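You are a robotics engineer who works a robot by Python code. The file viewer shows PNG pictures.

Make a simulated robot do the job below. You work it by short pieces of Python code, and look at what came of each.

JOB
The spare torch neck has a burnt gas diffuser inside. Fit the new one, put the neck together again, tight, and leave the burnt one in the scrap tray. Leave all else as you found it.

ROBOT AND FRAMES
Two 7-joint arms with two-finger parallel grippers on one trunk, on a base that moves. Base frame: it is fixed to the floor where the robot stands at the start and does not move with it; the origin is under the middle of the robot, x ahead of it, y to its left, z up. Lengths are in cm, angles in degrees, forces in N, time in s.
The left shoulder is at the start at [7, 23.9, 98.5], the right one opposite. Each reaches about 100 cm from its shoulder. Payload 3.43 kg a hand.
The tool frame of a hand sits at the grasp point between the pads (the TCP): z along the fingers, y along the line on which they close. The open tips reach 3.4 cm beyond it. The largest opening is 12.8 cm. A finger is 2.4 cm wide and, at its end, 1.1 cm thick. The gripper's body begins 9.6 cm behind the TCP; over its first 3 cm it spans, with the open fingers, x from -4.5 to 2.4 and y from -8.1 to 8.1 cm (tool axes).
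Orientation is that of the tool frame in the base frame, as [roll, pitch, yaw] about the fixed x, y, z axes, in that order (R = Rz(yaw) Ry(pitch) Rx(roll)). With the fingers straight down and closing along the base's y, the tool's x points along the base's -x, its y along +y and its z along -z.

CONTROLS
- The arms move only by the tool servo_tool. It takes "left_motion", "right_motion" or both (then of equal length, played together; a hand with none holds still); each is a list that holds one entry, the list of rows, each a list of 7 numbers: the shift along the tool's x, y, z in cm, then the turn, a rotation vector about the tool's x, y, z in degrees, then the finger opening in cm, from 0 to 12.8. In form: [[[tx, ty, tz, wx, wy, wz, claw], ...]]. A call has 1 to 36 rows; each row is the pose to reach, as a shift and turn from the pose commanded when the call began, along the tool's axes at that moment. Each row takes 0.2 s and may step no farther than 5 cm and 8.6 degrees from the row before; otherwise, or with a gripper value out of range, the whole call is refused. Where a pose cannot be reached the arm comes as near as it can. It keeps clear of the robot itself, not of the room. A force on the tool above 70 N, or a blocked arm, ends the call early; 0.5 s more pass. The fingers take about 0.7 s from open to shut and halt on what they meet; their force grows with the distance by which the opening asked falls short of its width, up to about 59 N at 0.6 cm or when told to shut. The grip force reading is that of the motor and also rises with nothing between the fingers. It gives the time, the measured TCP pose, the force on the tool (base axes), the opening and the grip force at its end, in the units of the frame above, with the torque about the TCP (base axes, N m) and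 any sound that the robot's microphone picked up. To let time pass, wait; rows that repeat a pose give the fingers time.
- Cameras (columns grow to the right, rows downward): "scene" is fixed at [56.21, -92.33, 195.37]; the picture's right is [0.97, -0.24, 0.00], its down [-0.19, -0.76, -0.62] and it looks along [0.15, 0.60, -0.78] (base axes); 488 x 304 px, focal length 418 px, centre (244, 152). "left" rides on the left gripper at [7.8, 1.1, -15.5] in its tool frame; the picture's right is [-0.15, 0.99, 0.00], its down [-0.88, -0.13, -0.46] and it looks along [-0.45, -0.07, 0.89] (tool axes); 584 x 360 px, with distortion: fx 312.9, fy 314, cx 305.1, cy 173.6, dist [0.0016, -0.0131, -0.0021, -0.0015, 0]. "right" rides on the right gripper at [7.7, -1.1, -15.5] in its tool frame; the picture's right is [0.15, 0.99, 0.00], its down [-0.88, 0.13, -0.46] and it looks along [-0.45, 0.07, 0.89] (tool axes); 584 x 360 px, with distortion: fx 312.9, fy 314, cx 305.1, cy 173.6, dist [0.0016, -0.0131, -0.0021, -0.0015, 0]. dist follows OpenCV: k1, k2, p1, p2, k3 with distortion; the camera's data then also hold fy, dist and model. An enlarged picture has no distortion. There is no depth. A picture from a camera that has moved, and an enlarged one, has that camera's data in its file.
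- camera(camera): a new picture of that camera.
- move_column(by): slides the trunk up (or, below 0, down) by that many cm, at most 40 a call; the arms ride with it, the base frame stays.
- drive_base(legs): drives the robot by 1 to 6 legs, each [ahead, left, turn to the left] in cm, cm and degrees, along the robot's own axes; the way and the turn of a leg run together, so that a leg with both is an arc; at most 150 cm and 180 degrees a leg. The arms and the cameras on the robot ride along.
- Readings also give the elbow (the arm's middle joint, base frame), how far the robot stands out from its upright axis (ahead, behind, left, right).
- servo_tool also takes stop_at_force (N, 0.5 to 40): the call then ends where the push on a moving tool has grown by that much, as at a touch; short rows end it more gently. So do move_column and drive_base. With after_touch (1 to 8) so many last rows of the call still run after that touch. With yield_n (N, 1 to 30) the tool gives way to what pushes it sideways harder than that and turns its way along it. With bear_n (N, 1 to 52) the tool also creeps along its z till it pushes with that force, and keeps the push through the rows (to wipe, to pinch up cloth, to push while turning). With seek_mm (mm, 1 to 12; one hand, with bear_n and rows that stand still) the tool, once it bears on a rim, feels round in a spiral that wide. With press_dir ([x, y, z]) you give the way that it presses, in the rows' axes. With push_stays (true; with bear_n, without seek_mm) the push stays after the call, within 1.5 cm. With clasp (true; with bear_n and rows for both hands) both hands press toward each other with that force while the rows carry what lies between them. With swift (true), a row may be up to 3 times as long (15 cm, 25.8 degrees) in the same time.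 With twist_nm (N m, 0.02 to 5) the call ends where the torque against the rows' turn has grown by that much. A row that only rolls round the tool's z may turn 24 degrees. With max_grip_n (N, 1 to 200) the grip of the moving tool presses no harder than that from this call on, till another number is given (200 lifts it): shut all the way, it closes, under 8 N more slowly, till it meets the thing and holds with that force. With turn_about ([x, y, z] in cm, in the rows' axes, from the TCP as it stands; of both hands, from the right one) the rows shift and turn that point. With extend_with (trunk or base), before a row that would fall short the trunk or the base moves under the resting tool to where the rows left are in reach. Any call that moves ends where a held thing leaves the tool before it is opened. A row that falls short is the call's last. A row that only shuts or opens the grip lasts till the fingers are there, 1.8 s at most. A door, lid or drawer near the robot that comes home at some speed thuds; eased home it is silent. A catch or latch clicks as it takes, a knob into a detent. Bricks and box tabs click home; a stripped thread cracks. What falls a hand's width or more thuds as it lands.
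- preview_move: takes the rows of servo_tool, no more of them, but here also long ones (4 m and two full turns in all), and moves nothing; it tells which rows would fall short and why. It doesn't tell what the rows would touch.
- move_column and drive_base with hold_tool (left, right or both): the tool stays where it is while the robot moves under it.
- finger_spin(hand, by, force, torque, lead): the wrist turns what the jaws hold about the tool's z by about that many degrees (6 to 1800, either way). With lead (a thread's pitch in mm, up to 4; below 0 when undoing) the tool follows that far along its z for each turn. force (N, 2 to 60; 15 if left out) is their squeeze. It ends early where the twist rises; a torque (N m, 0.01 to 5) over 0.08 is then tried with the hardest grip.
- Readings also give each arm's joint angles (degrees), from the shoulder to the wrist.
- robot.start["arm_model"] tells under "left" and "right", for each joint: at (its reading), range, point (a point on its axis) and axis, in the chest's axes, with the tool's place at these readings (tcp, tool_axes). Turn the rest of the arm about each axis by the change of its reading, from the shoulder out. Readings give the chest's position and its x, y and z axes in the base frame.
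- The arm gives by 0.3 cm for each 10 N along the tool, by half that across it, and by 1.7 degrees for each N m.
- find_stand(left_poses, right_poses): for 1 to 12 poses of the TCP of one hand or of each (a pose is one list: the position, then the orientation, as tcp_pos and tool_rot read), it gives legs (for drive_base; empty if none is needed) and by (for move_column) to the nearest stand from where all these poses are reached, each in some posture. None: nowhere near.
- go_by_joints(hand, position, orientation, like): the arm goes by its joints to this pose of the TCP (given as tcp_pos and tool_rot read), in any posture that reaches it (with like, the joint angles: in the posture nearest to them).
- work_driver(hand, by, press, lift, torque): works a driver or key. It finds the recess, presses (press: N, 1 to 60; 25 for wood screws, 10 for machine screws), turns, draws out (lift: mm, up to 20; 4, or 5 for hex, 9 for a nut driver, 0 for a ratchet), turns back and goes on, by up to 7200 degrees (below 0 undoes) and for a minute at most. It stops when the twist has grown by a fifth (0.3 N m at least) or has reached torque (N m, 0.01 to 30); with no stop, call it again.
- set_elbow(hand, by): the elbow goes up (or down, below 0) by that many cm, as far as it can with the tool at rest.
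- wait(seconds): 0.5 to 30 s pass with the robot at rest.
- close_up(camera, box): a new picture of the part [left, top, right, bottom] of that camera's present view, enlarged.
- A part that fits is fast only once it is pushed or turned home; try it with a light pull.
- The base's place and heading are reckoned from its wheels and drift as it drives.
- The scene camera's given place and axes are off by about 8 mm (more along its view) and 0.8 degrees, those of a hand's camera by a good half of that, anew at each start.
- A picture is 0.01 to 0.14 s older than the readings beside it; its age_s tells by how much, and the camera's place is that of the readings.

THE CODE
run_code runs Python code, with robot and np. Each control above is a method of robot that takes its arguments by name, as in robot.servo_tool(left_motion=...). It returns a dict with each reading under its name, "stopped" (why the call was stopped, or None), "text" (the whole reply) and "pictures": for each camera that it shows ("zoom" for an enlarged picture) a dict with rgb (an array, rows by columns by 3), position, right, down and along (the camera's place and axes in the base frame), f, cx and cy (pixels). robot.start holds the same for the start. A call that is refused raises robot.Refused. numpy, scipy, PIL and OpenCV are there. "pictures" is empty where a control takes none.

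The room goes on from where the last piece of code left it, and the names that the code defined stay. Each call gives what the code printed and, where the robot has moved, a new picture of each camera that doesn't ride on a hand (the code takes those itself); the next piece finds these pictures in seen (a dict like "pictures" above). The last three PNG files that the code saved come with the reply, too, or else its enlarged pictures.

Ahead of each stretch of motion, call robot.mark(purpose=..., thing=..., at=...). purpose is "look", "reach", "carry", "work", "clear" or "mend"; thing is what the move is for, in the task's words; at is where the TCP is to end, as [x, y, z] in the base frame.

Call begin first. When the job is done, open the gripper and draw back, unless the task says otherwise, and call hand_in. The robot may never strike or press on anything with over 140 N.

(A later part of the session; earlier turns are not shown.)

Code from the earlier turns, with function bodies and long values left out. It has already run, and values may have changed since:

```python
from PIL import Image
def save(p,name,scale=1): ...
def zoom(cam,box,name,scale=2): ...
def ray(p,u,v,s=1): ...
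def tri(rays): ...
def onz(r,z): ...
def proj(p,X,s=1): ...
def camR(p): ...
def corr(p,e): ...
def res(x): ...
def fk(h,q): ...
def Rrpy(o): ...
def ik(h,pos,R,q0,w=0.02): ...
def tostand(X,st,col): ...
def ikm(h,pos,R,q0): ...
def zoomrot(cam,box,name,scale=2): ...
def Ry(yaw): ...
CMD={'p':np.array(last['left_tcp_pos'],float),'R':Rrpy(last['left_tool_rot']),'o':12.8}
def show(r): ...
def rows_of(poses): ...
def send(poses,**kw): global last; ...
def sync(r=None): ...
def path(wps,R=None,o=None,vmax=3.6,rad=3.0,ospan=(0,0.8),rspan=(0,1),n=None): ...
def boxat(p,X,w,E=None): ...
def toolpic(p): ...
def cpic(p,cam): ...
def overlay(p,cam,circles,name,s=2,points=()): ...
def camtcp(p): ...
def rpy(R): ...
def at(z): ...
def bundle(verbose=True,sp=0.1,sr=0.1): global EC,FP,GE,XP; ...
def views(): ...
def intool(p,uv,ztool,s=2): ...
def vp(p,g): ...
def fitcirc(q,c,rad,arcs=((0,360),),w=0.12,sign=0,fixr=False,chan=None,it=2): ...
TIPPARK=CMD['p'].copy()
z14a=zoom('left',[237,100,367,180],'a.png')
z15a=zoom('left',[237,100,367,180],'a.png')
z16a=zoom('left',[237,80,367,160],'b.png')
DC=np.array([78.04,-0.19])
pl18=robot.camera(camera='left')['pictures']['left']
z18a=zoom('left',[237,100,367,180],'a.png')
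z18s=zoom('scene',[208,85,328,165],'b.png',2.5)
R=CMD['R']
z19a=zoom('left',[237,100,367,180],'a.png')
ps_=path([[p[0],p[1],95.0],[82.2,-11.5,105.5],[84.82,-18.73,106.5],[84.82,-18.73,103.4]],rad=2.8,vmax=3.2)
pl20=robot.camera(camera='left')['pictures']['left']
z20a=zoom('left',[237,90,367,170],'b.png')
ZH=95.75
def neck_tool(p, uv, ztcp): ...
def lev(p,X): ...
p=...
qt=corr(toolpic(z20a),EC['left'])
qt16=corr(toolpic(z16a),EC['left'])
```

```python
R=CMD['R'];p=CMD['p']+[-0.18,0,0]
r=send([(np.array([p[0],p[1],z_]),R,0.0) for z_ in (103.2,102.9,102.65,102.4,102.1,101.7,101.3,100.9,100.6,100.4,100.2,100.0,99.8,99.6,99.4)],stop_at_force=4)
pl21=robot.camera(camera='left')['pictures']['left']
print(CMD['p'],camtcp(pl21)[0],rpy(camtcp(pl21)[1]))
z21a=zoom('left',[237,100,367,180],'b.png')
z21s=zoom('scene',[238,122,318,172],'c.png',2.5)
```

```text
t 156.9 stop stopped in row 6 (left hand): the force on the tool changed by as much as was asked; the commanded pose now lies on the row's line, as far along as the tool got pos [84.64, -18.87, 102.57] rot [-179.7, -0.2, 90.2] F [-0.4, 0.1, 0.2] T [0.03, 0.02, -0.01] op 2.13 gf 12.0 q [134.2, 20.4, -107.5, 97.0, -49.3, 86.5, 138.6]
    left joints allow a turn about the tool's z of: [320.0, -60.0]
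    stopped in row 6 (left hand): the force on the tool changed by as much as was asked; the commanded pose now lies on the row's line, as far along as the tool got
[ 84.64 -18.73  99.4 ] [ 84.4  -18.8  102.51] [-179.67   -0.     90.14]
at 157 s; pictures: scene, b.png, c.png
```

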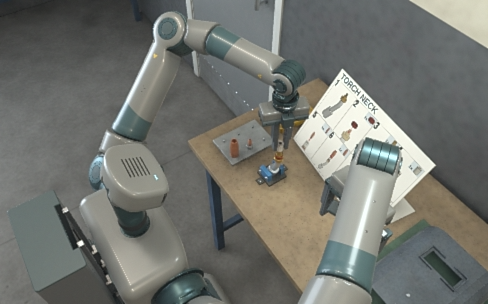

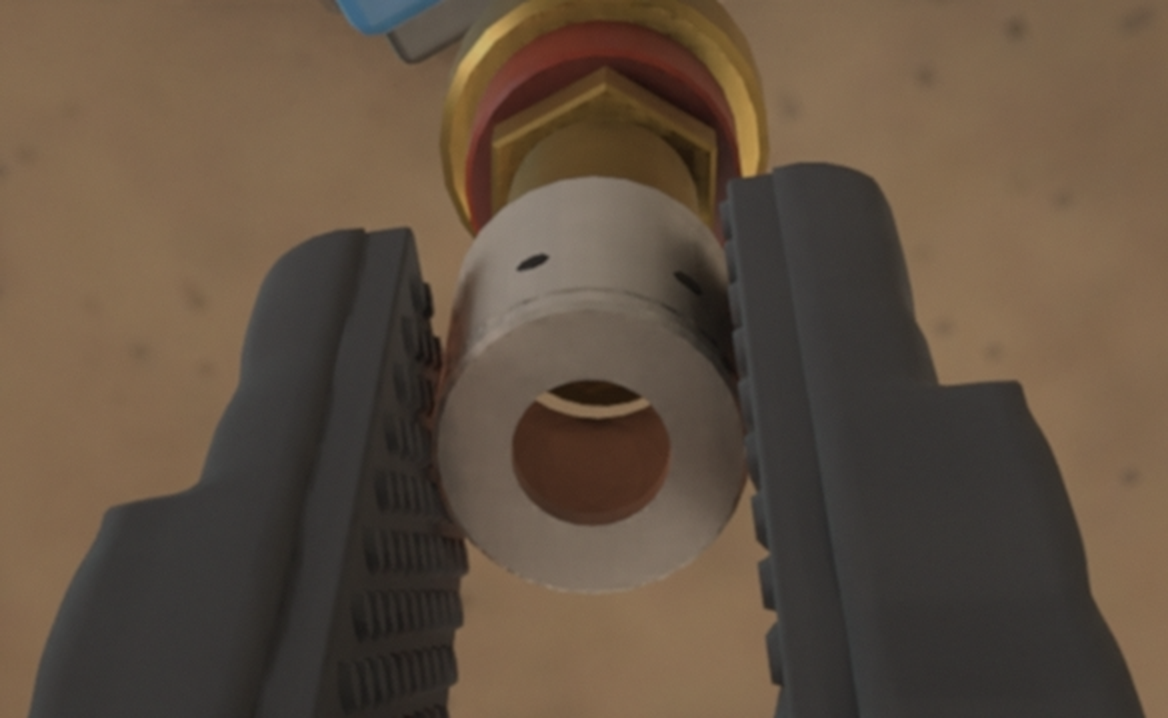

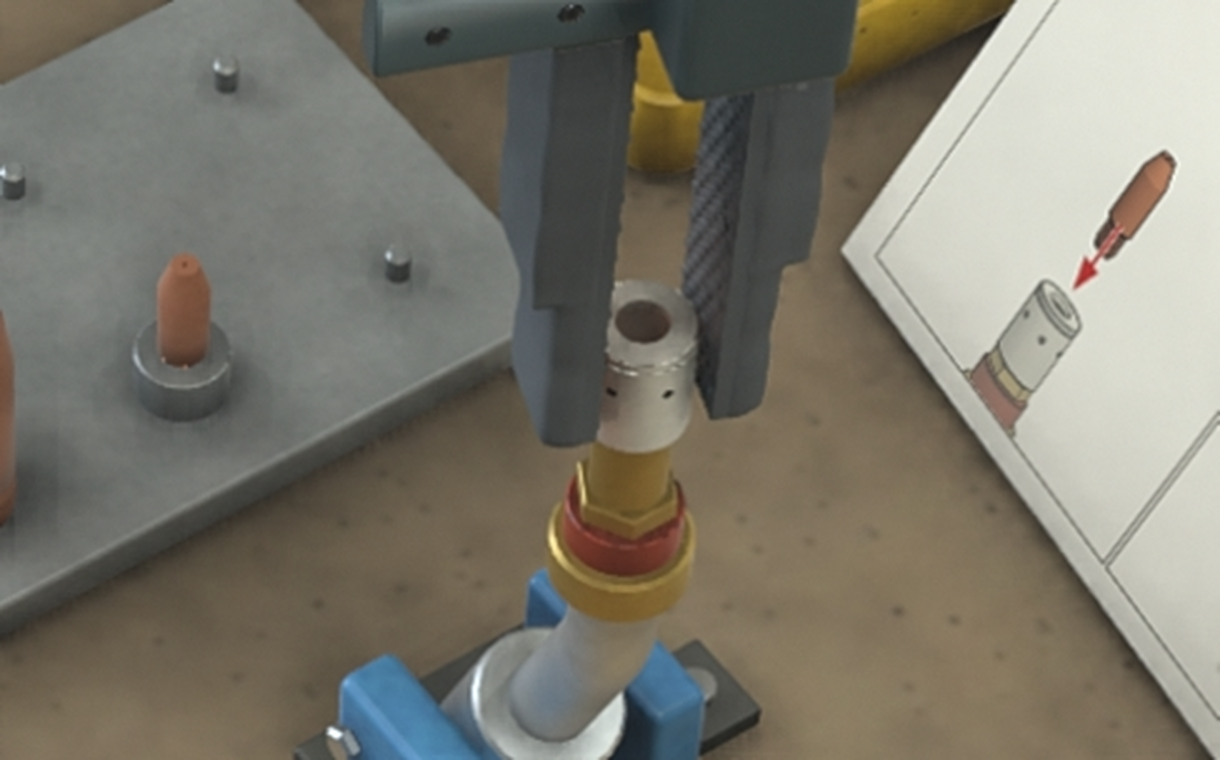

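```python
CMD['p'][2]=102.40
v=neck_tool(z21a,(604,68),102.54);print(v,v[:2]-[0.17,1.12])
qt=corr(toolpic(z21a),EC['left'])
for rb in (0.82,0.86,0.9):
    c0=onz(ray(qt,596,419,2),4.3); print(c0)
pi=np.array([onz(ray(qt,u,v_,2),4.3) for u,v_ in ((541,401),(570,415),(598,419),(625,415),(649,405))])
po=np.array([onz(ray(qt,u,v_,2),4.3) for u,v_ in ((552,392),(575,402),(598,405),(620,403),(640,396))])
print(pi,po,sep='\n')
im=Image.fromarray(z21a['rgb']).crop((240,170,350,250)).resize((1100,800),Image.BICUBIC);im=Image.fromarray(np.clip(np.array(im)*1.4,0,255).astype('uint8'));im.save('a.png')
q=cpic(z21s,'scene')
overlay(z21s,'scene',[(at(98.25),0.8),(at(96.05),0.8),(at(98.25),1.1)],'b.png',2.5)
overlay(z18s,'scene',[(at(98.55),0.78),(at(96.05),0.78),(at(98.55),0.5)],'c.png',2.5)
```

```text
[ 0.21  1.15 -6.79] [0.04 0.03]
[-0.91 -0.13  4.3 ]
[-0.91 -0.13  4.3 ]
[-0.91 -0.13  4.3 ]
[[-0.69 -0.53  4.3 ]
 [-0.84 -0.32  4.3 ]
 [-0.91 -0.11  4.3 ]
 [-0.91  0.1   4.3 ]
 [-0.85  0.3   4.3 ]]
[[-0.63 -0.43  4.3 ]
 [-0.74 -0.27  4.3 ]
 [-0.79 -0.09  4.3 ]
 [-0.8   0.08  4.3 ]
 [-0.77  0.24  4.3 ]]
at 157 s; pictures: a.png, b.png, c.png
```

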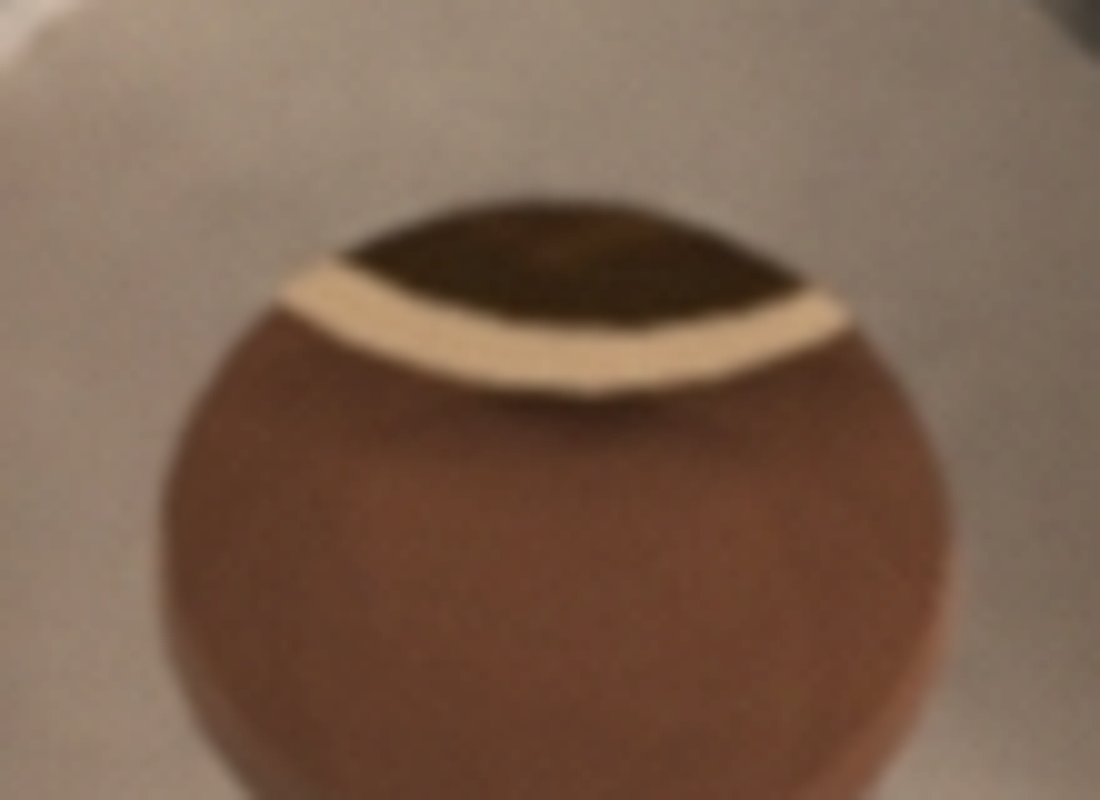

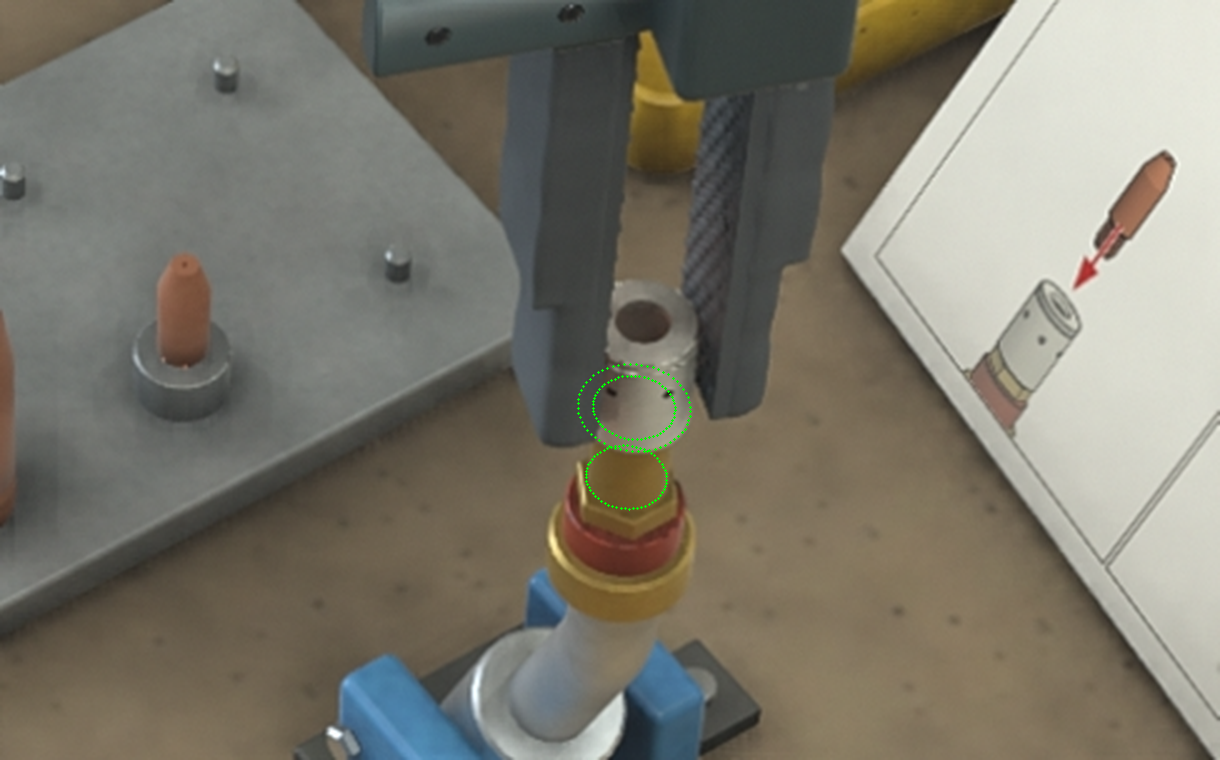

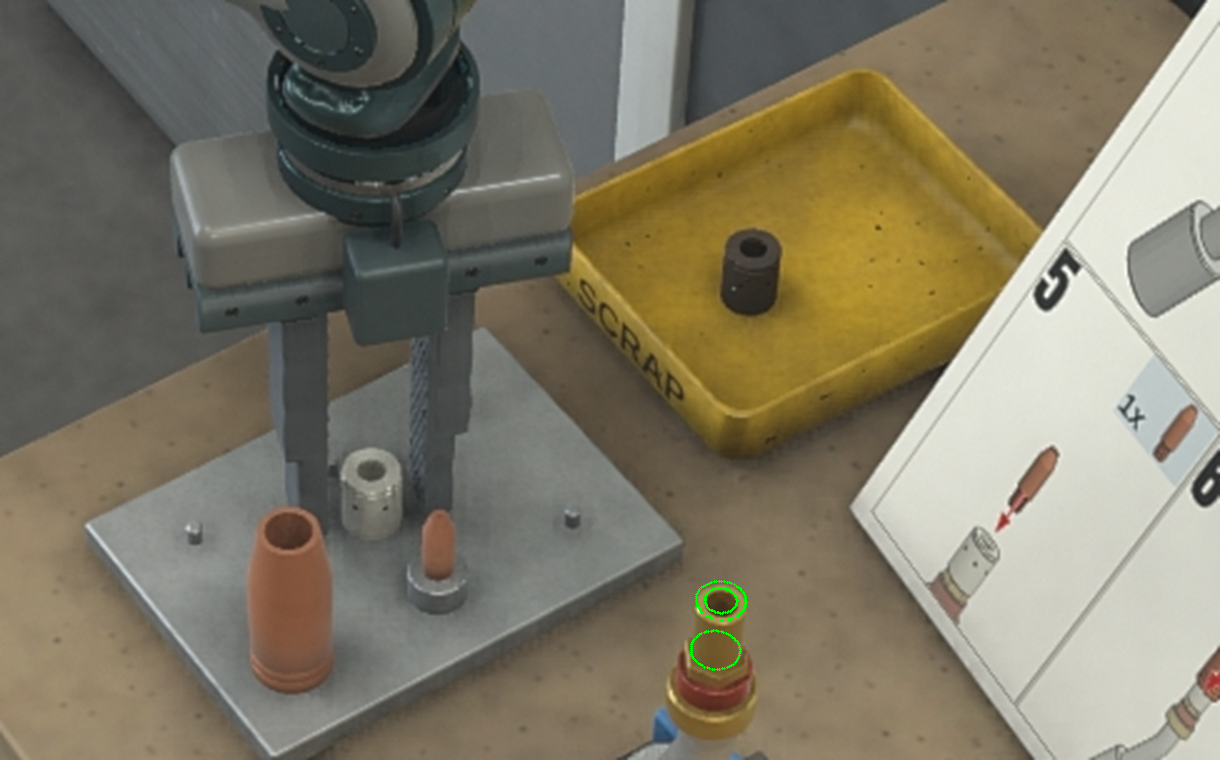

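```python
R=CMD['R'];p=CMD['p']+[0.05,0.07,0]
r=send([(np.array([p[0],p[1],z_]),R,0.0) for z_ in (102.42,102.25,102.0,101.7,101.3,100.9,100.6,100.4,100.2,100.0,99.8,99.6,99.4)],stop_at_force=5)
pl22=robot.camera(camera='left')['pictures']['left']
print(CMD['p'],camtcp(pl22)[0],rpy(camtcp(pl22)[1]))
z22a=zoom('left',[237,100,367,180],'b.png')
z22s=zoom('scene',[238,122,318,172],'c.png',2.5)
```

```text
t 159.9 stop stopped in row 12 (left hand): the force on the tool changed by as much as was asked; the commanded pose now lies on the row's line, as far along as the tool got pos [84.58, -18.71, 100.19] rot [-179.7, -0.2, 90.2] F [0.4, 0.0, -1.2] T [-0.01, -0.06, -0.03] op 2.13 gf 12.7 q [132.8, 20.7, -108.3, 99.3, -50.9, 84.2, 139.8]
    left joints allow a turn about the tool's z of: [320.0, -60.0]
    stopped in row 12 (left hand): the force on the tool changed by as much as was asked; the commanded pose now lies on the row's line, as far along as the tool got
[ 84.69 -18.66  99.4 ] [ 84.55 -18.81 100.42] [-179.68    0.07   90.3 ]
at 160 s; pictures: scene, b.png, c.png
```

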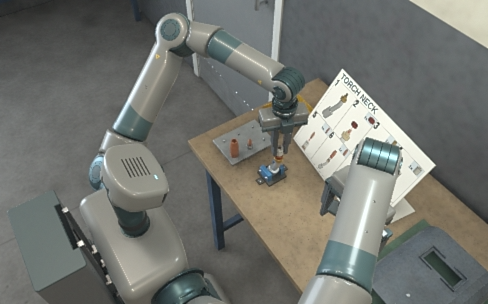

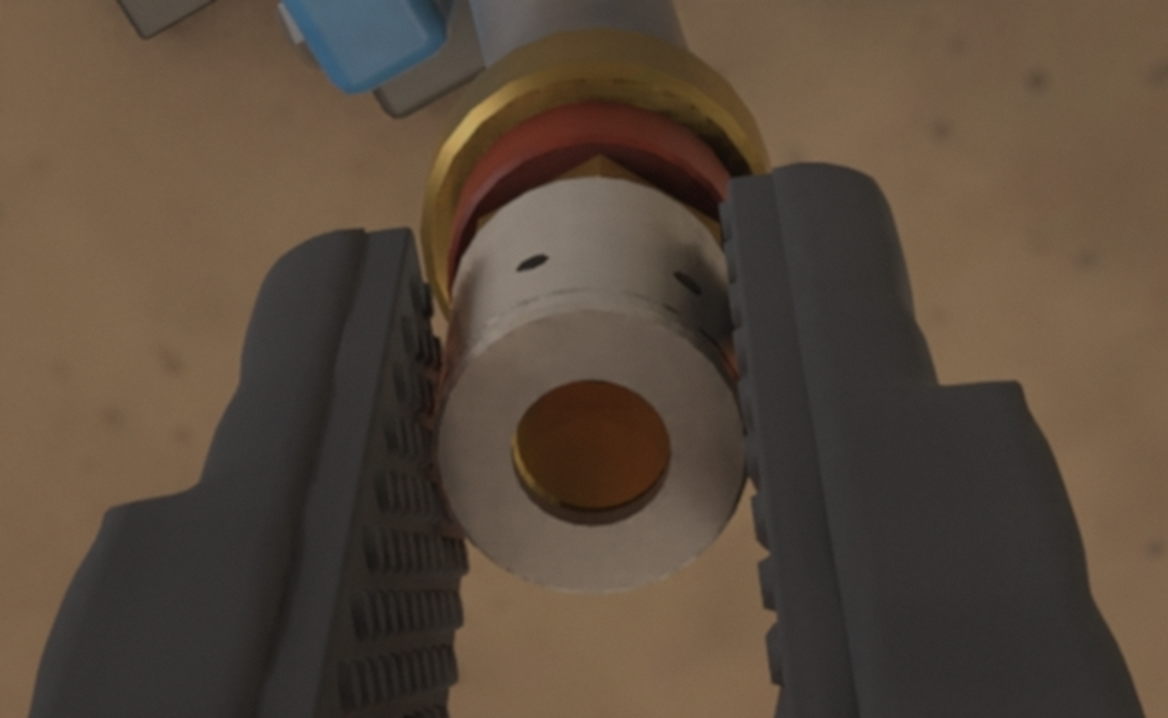

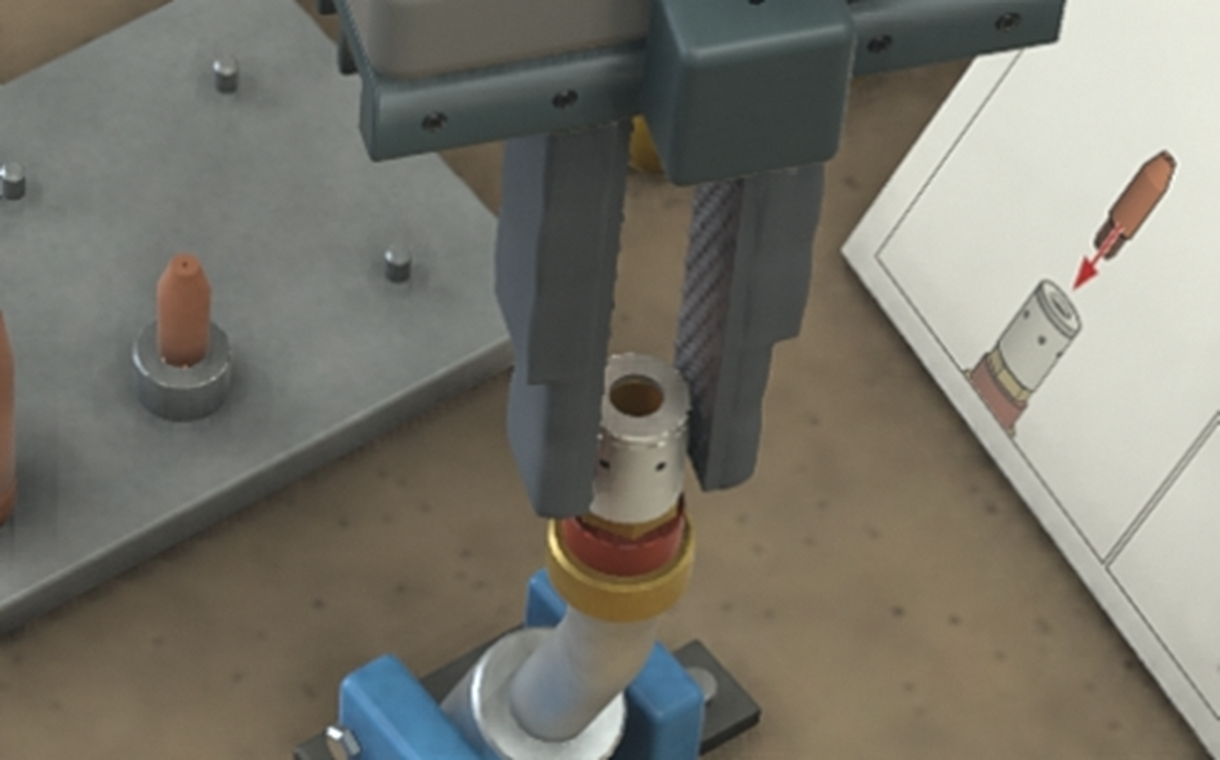

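```python
CMD['p'][2]=100.15; NC2=CMD['p'].copy()
robot.mark(purpose='reach',thing='contact tip',at=[79.5,-4.1,88.2])
R=CMD['R'];p=CMD['p'].copy();CMD['o']=3.3
ps_=path([[p[0],p[1],105.5],[81.0,-8.3,101.5],[TIPPARK[0],TIPPARK[1],94.5],[TIPPARK[0],TIPPARK[1],88.2]],o=2.4,ospan=(0.35,0.7),rad=2.5,vmax=3.4)
r=send([(p,R,3.3)]+ps_)
pl23=robot.camera(camera='left')['pictures']['left']
print(CMD['p'],camtcp(pl23)[0],rpy(camtcp(pl23)[1]))
z23a=zoom('left',[247,95,357,163],'a.png')
z23s=zoom('scene',[218,122,298,172],'b.png',2.5)
```

```text
t 163.8 stop None pos [79.24, -4.01, 88.43] rot [-179.7, 0.2, 90.3] F [-0.1, -0.5, 0.1] T [-0.03, -0.01, 0.0] op 2.65 gf 0.0 q [126.0, 41.6, -115.7, 115.0, -65.8, 79.3, 135.0]
    left joints allow a turn about the tool's z of: [310.0, -50.0]
[79.57 -4.12 88.2 ] [79.17 -3.95 88.43] [-179.68    0.26   90.17]
at 164 s; pictures: scene, a.png, b.png
```

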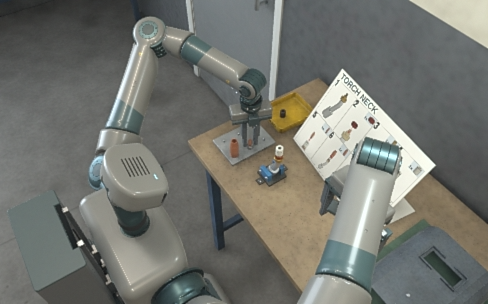

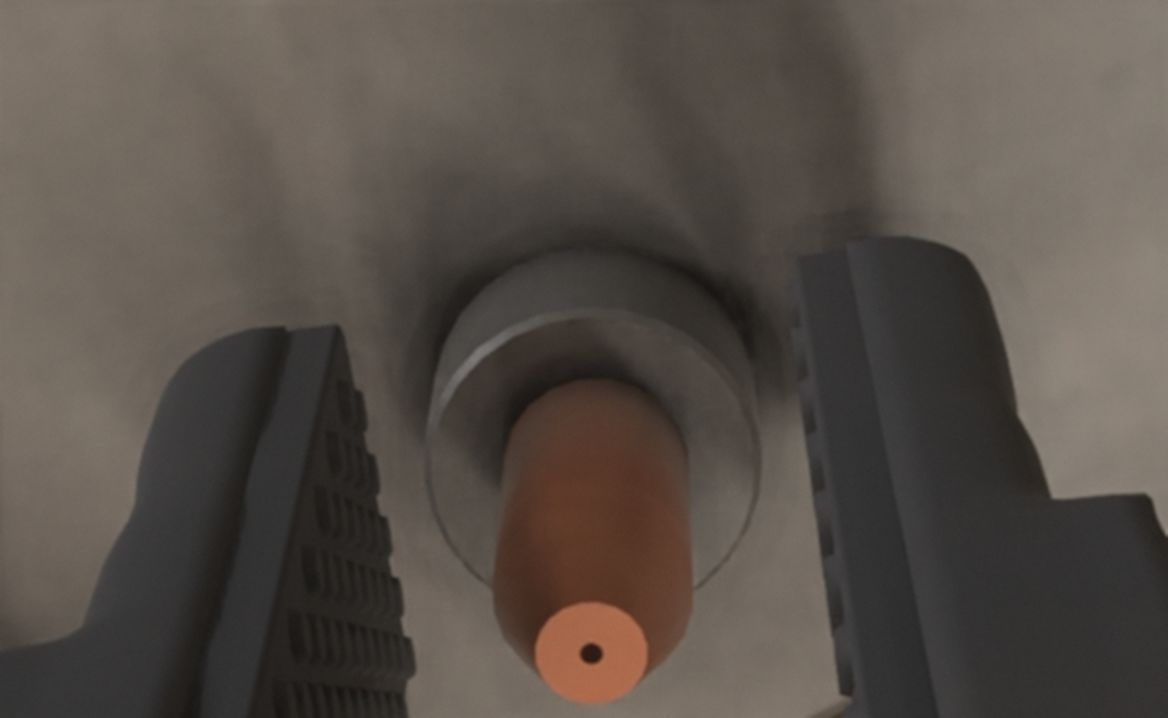

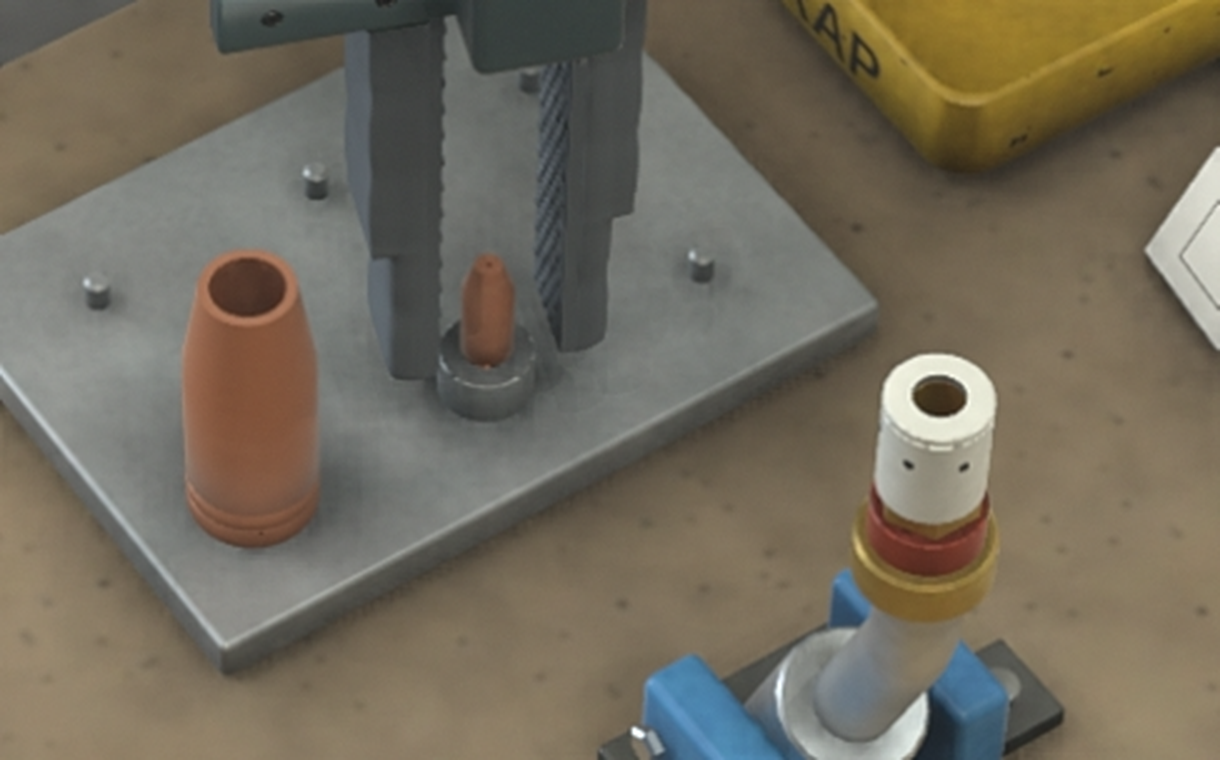

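```python
print(intool(z23a,(591,653),1.08))
R=CMD['R'];p=CMD['p']+R@np.array([-0.16,0.0,0.0])
r=send([(p,R,1.8),(p,R,0.0),(p,R,0.0)],max_grip_n=25)
z24a=zoom('left',[247,95,357,163],'a.png')
robot.mark(purpose='carry',thing='contact tip',at=[NC2[0],NC2[1],103.2])
ps_=path([[p[0],p[1],95.0],[82.4,-12.0,106.0],[NC2[0],NC2[1],107.0],[NC2[0],NC2[1],104.1]],rad=2.8,vmax=3.2)
r=send(ps_)
pl25=robot.camera(camera='left')['pictures']['left']
print(CMD['p'],camtcp(pl25)[0],rpy(camtcp(pl25)[1]))
z25a=zoom('left',[247,95,357,163],'b.png')
z25s=zoom('scene',[238,122,318,172],'c.png',2.5)
```

```text
[-0.21 -0.04  1.08]
t 165.3 stop None pos [79.22, -4.17, 88.39] rot [-179.6, -0.1, 90.2] F [0.3, 0.1, 0.1] T [-0.06, -0.02, 0.01] op 1.07 gf 23.3 q [126.1, 41.2, -115.7, 115.3, -65.9, 79.3, 135.6]
    left joints allow a turn about the tool's z of: [310.0, -50.0]
t 169.2 stop None pos [84.56, -18.77, 104.25] rot [-179.6, -0.2, 90.2] F [1.0, 0.0, -0.4] T [-0.03, 0.02, -0.04] op 1.07 gf 23.5 q [134.5, 20.3, -106.2, 95.0, -48.8, 89.0, 138.1]
    left joints allow a turn about the tool's z of: [320.0, -60.0]
[ 84.69 -18.66 104.1 ] [ 84.73 -18.7  104.22] [-179.64   -0.04   90.24]
at 169 s; pictures: scene, a.png, b.png, c.png
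```

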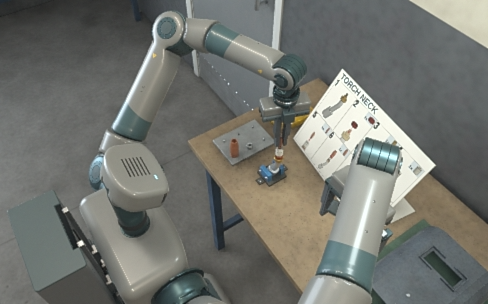

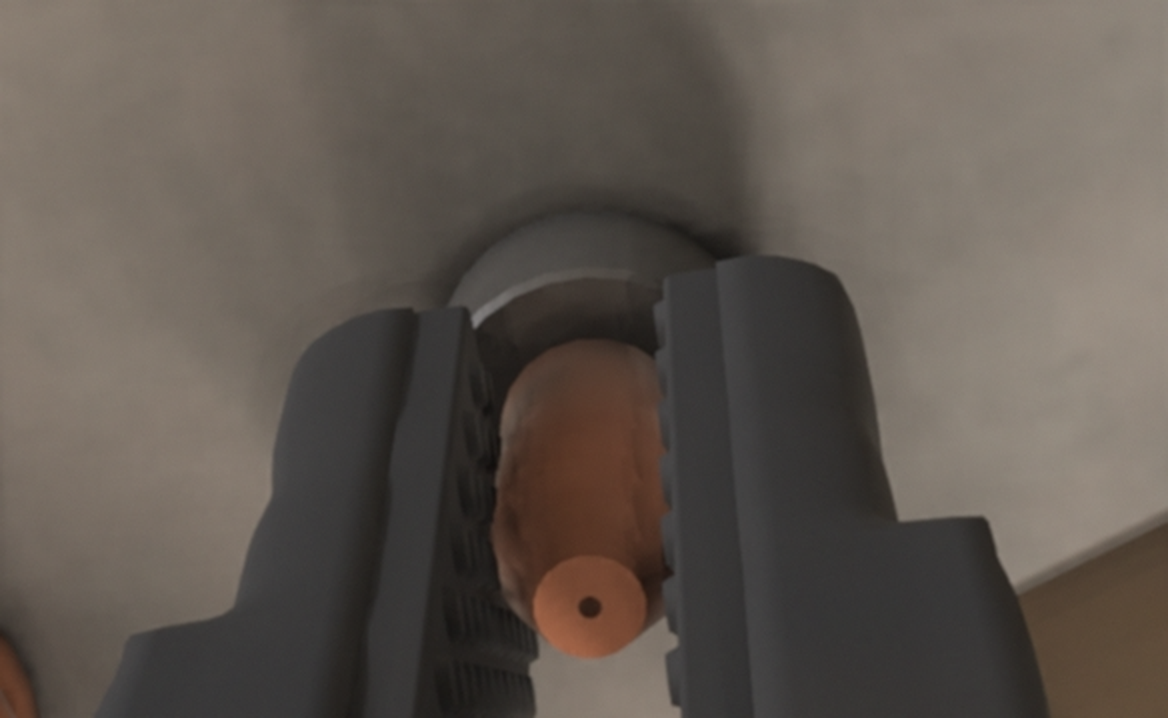

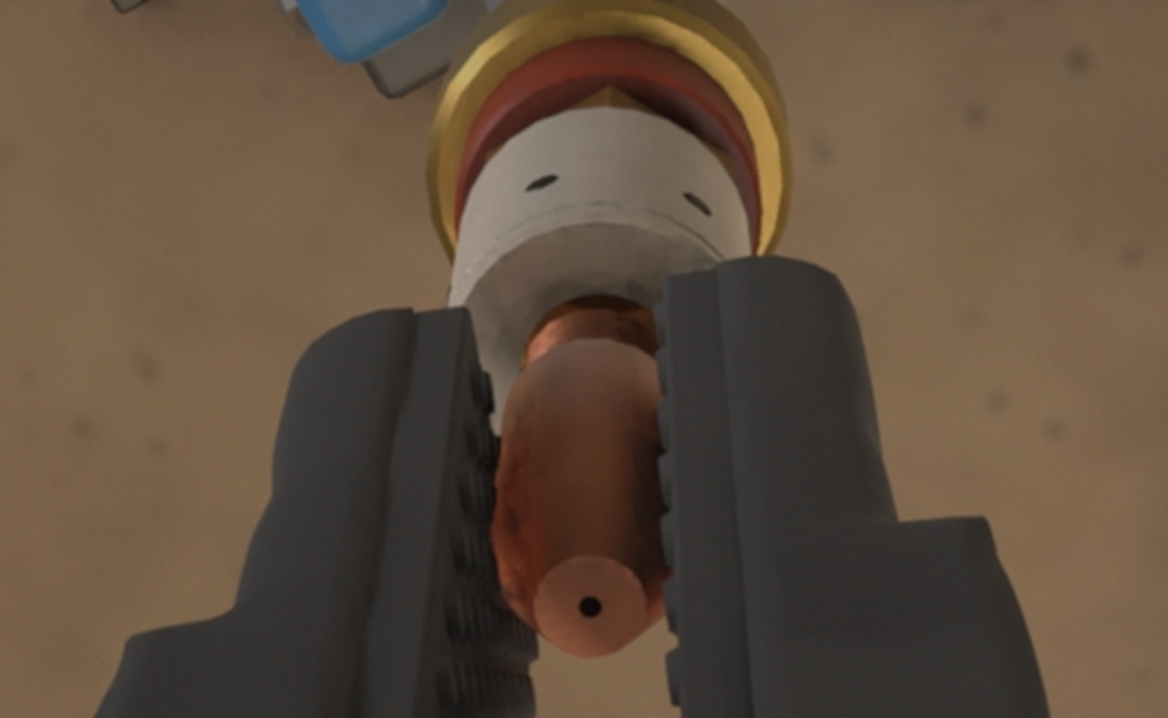

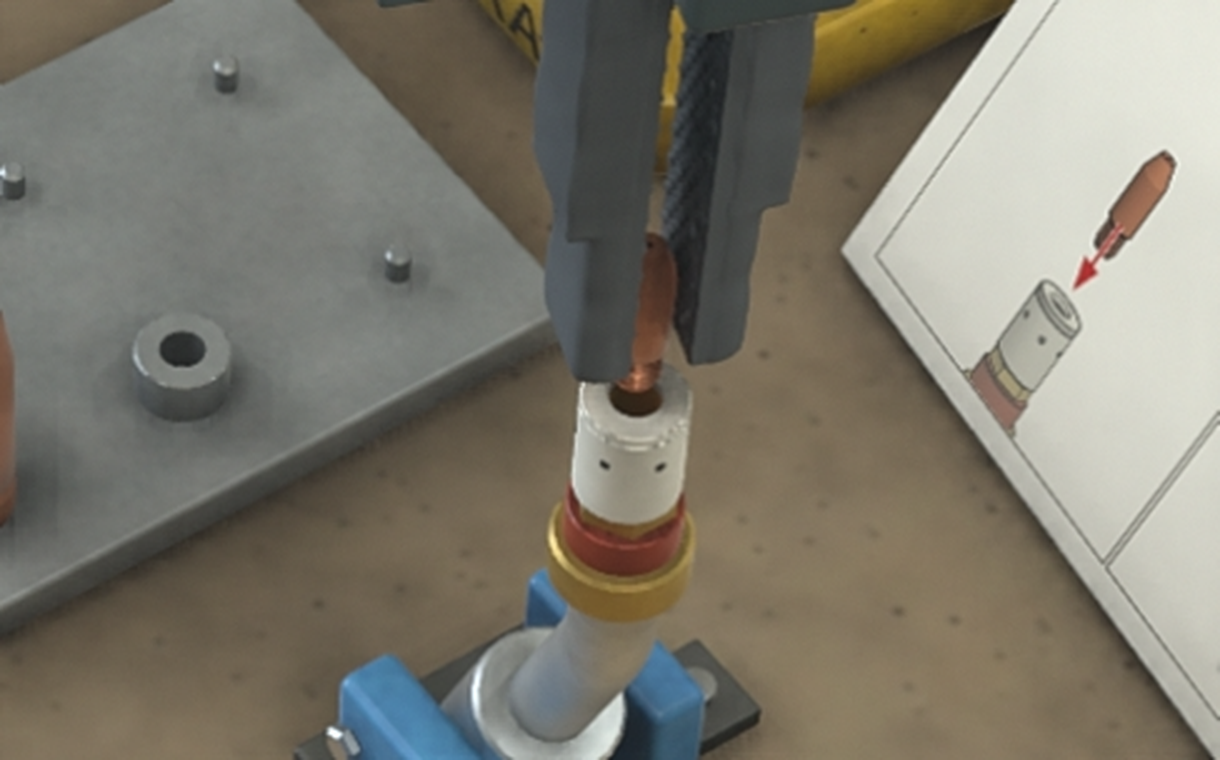

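```python
qt=corr(toolpic(z25a),EC['left'])
zd=104.24-98.77
c1=fitcirc(qt,[-0.08,0.05,zd],0.542,arcs=((-55,40),),w=0.08,sign=1,fixr=True,chan=(0,0,1));print('hole',c1)
c2=fitcirc(qt,[0.02,0.0,4.92],0.495,arcs=((-60,20),),w=0.06,sign=-1,chan=(1,0,0),fixr=True);print('thread',c2)
print('top',intool(z25a,(590,606),1.05))
print('bottom of diffuser',fitcirc(qt,[-0.08,0.05,zd+2.72],1.11,arcs=((-60,60),),w=0.1,sign=-1,chan=(0,0,1),fixr=True))
print('lev',lev(z25a,c1[0]),lev(z25a,c2[0]))
v=neck_tool(z25a,(611,86),104.24);print(v,v[:2]-[0.17,1.12])
im=Image.fromarray(z25a['rgb']).crop((230,120,370,220)).resize((1120,800),Image.BICUBIC);im=Image.fromarray(np.clip(np.array(im)*1.6,0,255).astype('uint8'));im.save('a.png')
```

```text
hole (array([-0.11,  0.  ,  5.47]), 0.542, 0.0024019224625683733)
thread (array([ 0.03, -0.  ,  4.92]), 0.495, 0.003577038512190822)
top [0.1  0.   1.05]
bottom of diffuser (array([-0.15,  0.01,  8.19]), 1.11, 0.002890983981822637)
lev [-0.03 -0.11 -5.47] [-0.03  0.03 -4.92]
[ 0.19  1.01 -8.49] [ 0.02 -0.11]
at 169 s; pictures: a.png
```

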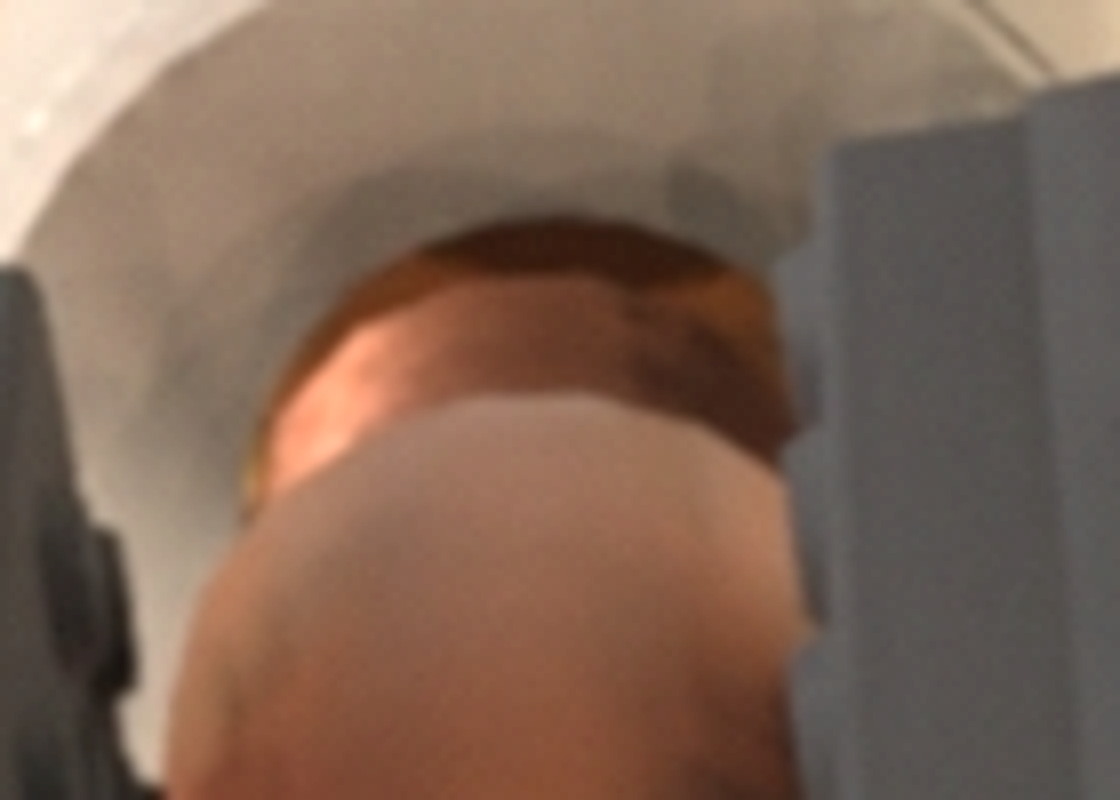

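```python
R=CMD['R'];p=CMD['p']+[0.02,-0.11,0]
r=send([(np.array([p[0],p[1],z_]),R,0.0) for z_ in (104.0,103.85,103.7,103.55,103.4,103.25,103.1,102.95,102.8,102.65,102.5,102.35)],stop_at_force=4)
pl26=robot.camera(camera='left')['pictures']['left']
print(CMD['p'],camtcp(pl26)[0],rpy(camtcp(pl26)[1]))
z26a=zoom('left',[247,95,357,163],'b.png')
z26s=zoom('scene',[238,122,318,172],'c.png',2.5)
```

```text
t 171.3 stop stopped in row 8 (left hand): the force on the tool changed by as much as was asked; the commanded pose now lies on the row's line, as far along as the tool got pos [84.64, -18.83, 103.42] rot [-179.6, -0.3, 90.2] F [3.1, -0.9, -0.2] T [0.0, -0.05, -0.01] op 1.07 gf 23.4 q [134.1, 20.4, -106.4, 96.1, -49.3, 87.9, 138.8]
    left joints allow a turn about the tool's z of: [320.0, -60.0]
    stopped in row 8 (left hand): the force on the tool changed by as much as was asked; the commanded pose now lies on the row's line, as far along as the tool got
[ 84.71 -18.77 102.35] [ 84.49 -18.82 103.5 ] [-179.69   -0.18   90.3 ]
at 171 s; pictures: scene, b.png, c.png
```

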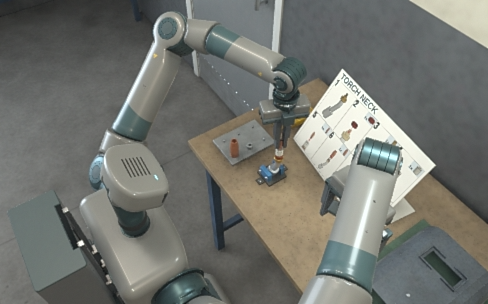

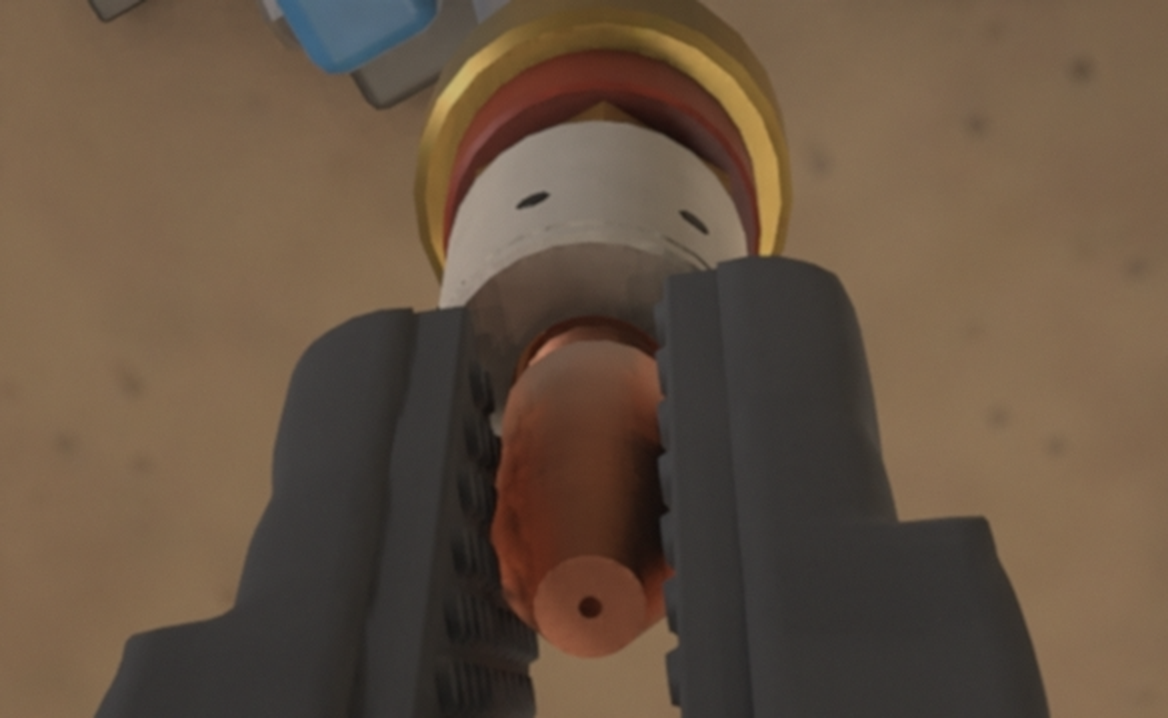

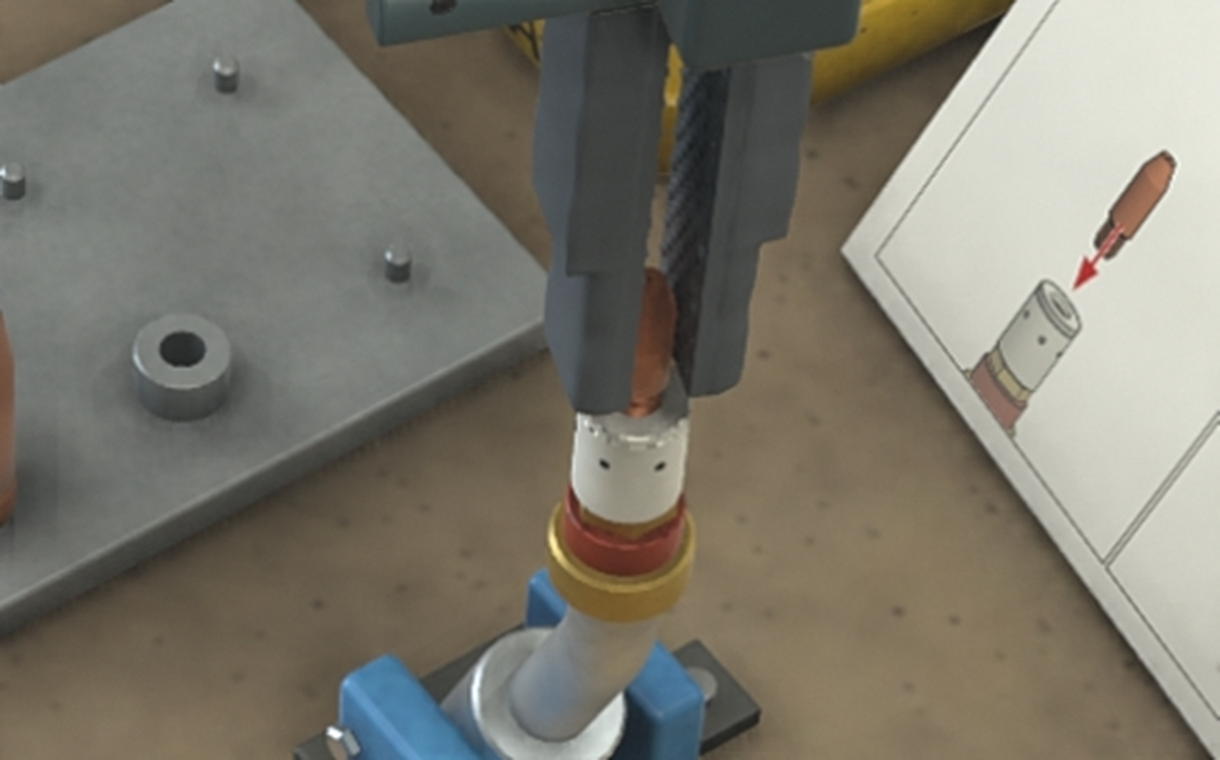

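```python
CMD['p'][2]=103.31
robot.mark(purpose='work',thing='contact tip',at=[84.62,-18.74,102.6])
sh=CMD['R'].T@np.array([0.04,-0.01,0])
angs=[0,0,0]+list(np.concatenate([[3,9],np.arange(17,273,8.5)]))
rows=[[float(sh[0]),float(sh[1]),0,0,0,float(a),0.0] for a in angs]
print(len(rows),angs[-1])
r=robot.servo_tool(left_motion=[rows],bear_n=5,twist_nm=0.15,turn_about=[0.05,0,4.0]); last=r; show(r)
pl27=robot.camera(camera='left')['pictures']['left']
print(camtcp(pl27)[0],rpy(camtcp(pl27)[1]))
z27a=zoom('left',[247,95,357,163],'b.png')
z27s=zoom('scene',[238,122,318,172],'c.png',2.5)
```

```text
36 272.0
t 179.1 stop None pos [84.69, -18.74, 103.25] rot [179.9, -0.1, 178.4] F [1.8, -2.3, 4.5] T [-0.04, 0.04, 0.03] op 1.07 gf 23.2 q [106.1, 18.8, -65.9, 96.3, -69.7, 116.2, -116.3]
    left joints allow a turn about the tool's z of: [50.0, -330.0]
[ 84.64 -18.78 103.26] [-179.99   -0.07  178.38]
at 179 s; pictures: scene, b.png, c.png
```

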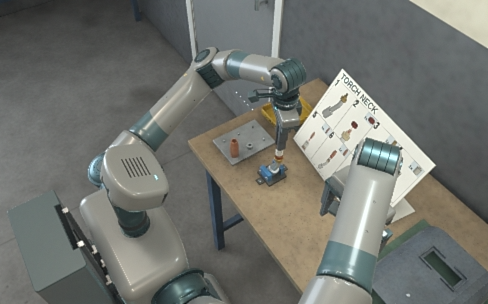

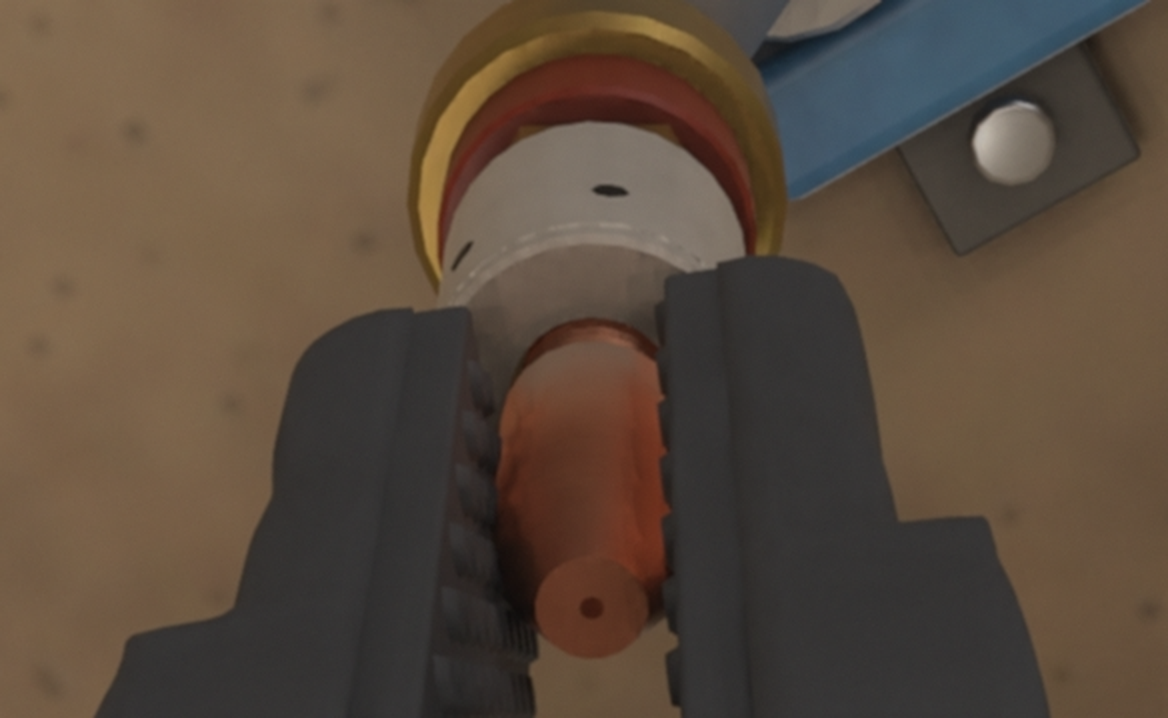

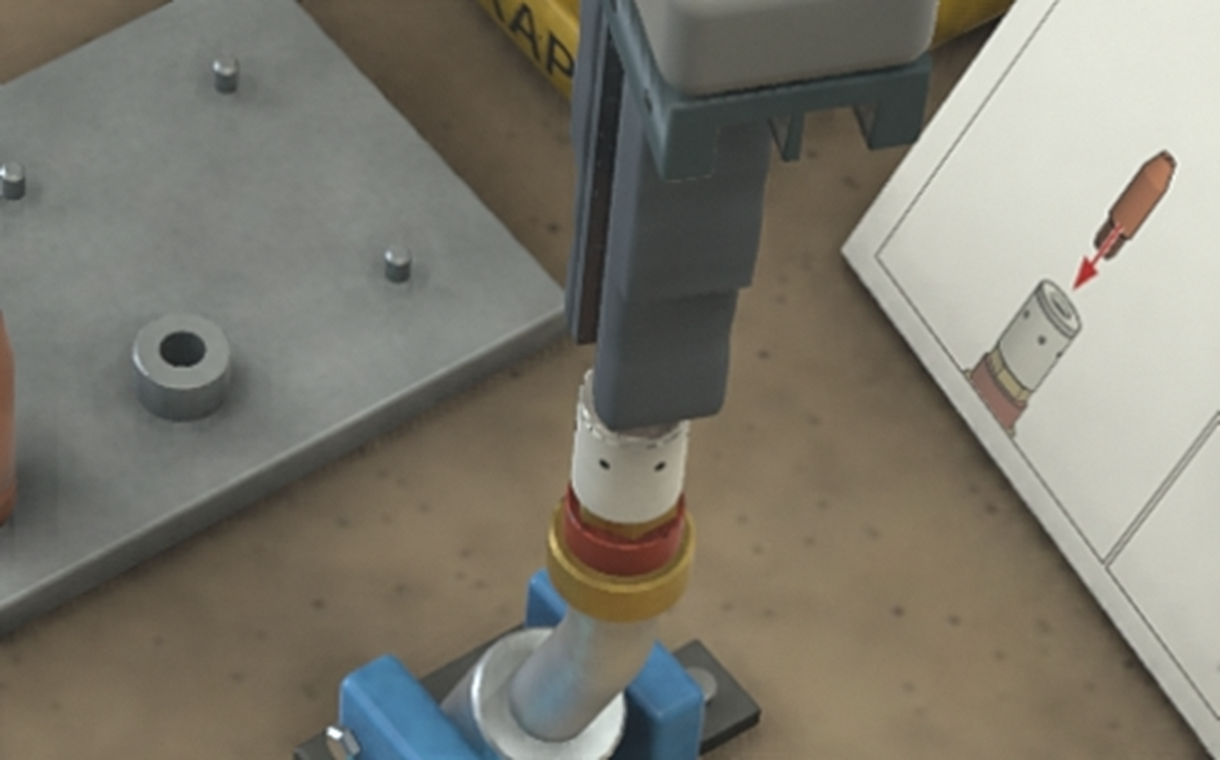

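```python
r=robot.finger_spin(hand='left',by=1500,force=20,lead=2.0,torque=0.3); last=r; show(r); print(r.get('left_mean force'))
pl28=robot.camera(camera='left')['pictures']['left']
print(camtcp(pl28)[0],rpy(camtcp(pl28)[1]))
z28a=zoom('left',[247,95,357,163],'a.png')
z28s=zoom('scene',[238,122,318,172],'b.png',2.5)
```

```text
t 240.9 stop None pos [84.56, -18.75, 103.01] rot [180.0, 0.6, 147.7] F [0.0, 0.0, -0.2] T [-0.01, 0.01, 0.0] op 1.87 gf 0.0 q [106.3, 19.3, -66.4, 97.2, -69.7, 115.1, -146.8]
    fingers rolled: 1110.0
    strokes: 7
[0.45, 0.08, -0.19]
[ 84.47 -18.78 102.89] [-179.96    0.6   147.79]
at 241 s; pictures: scene, a.png, b.png
```

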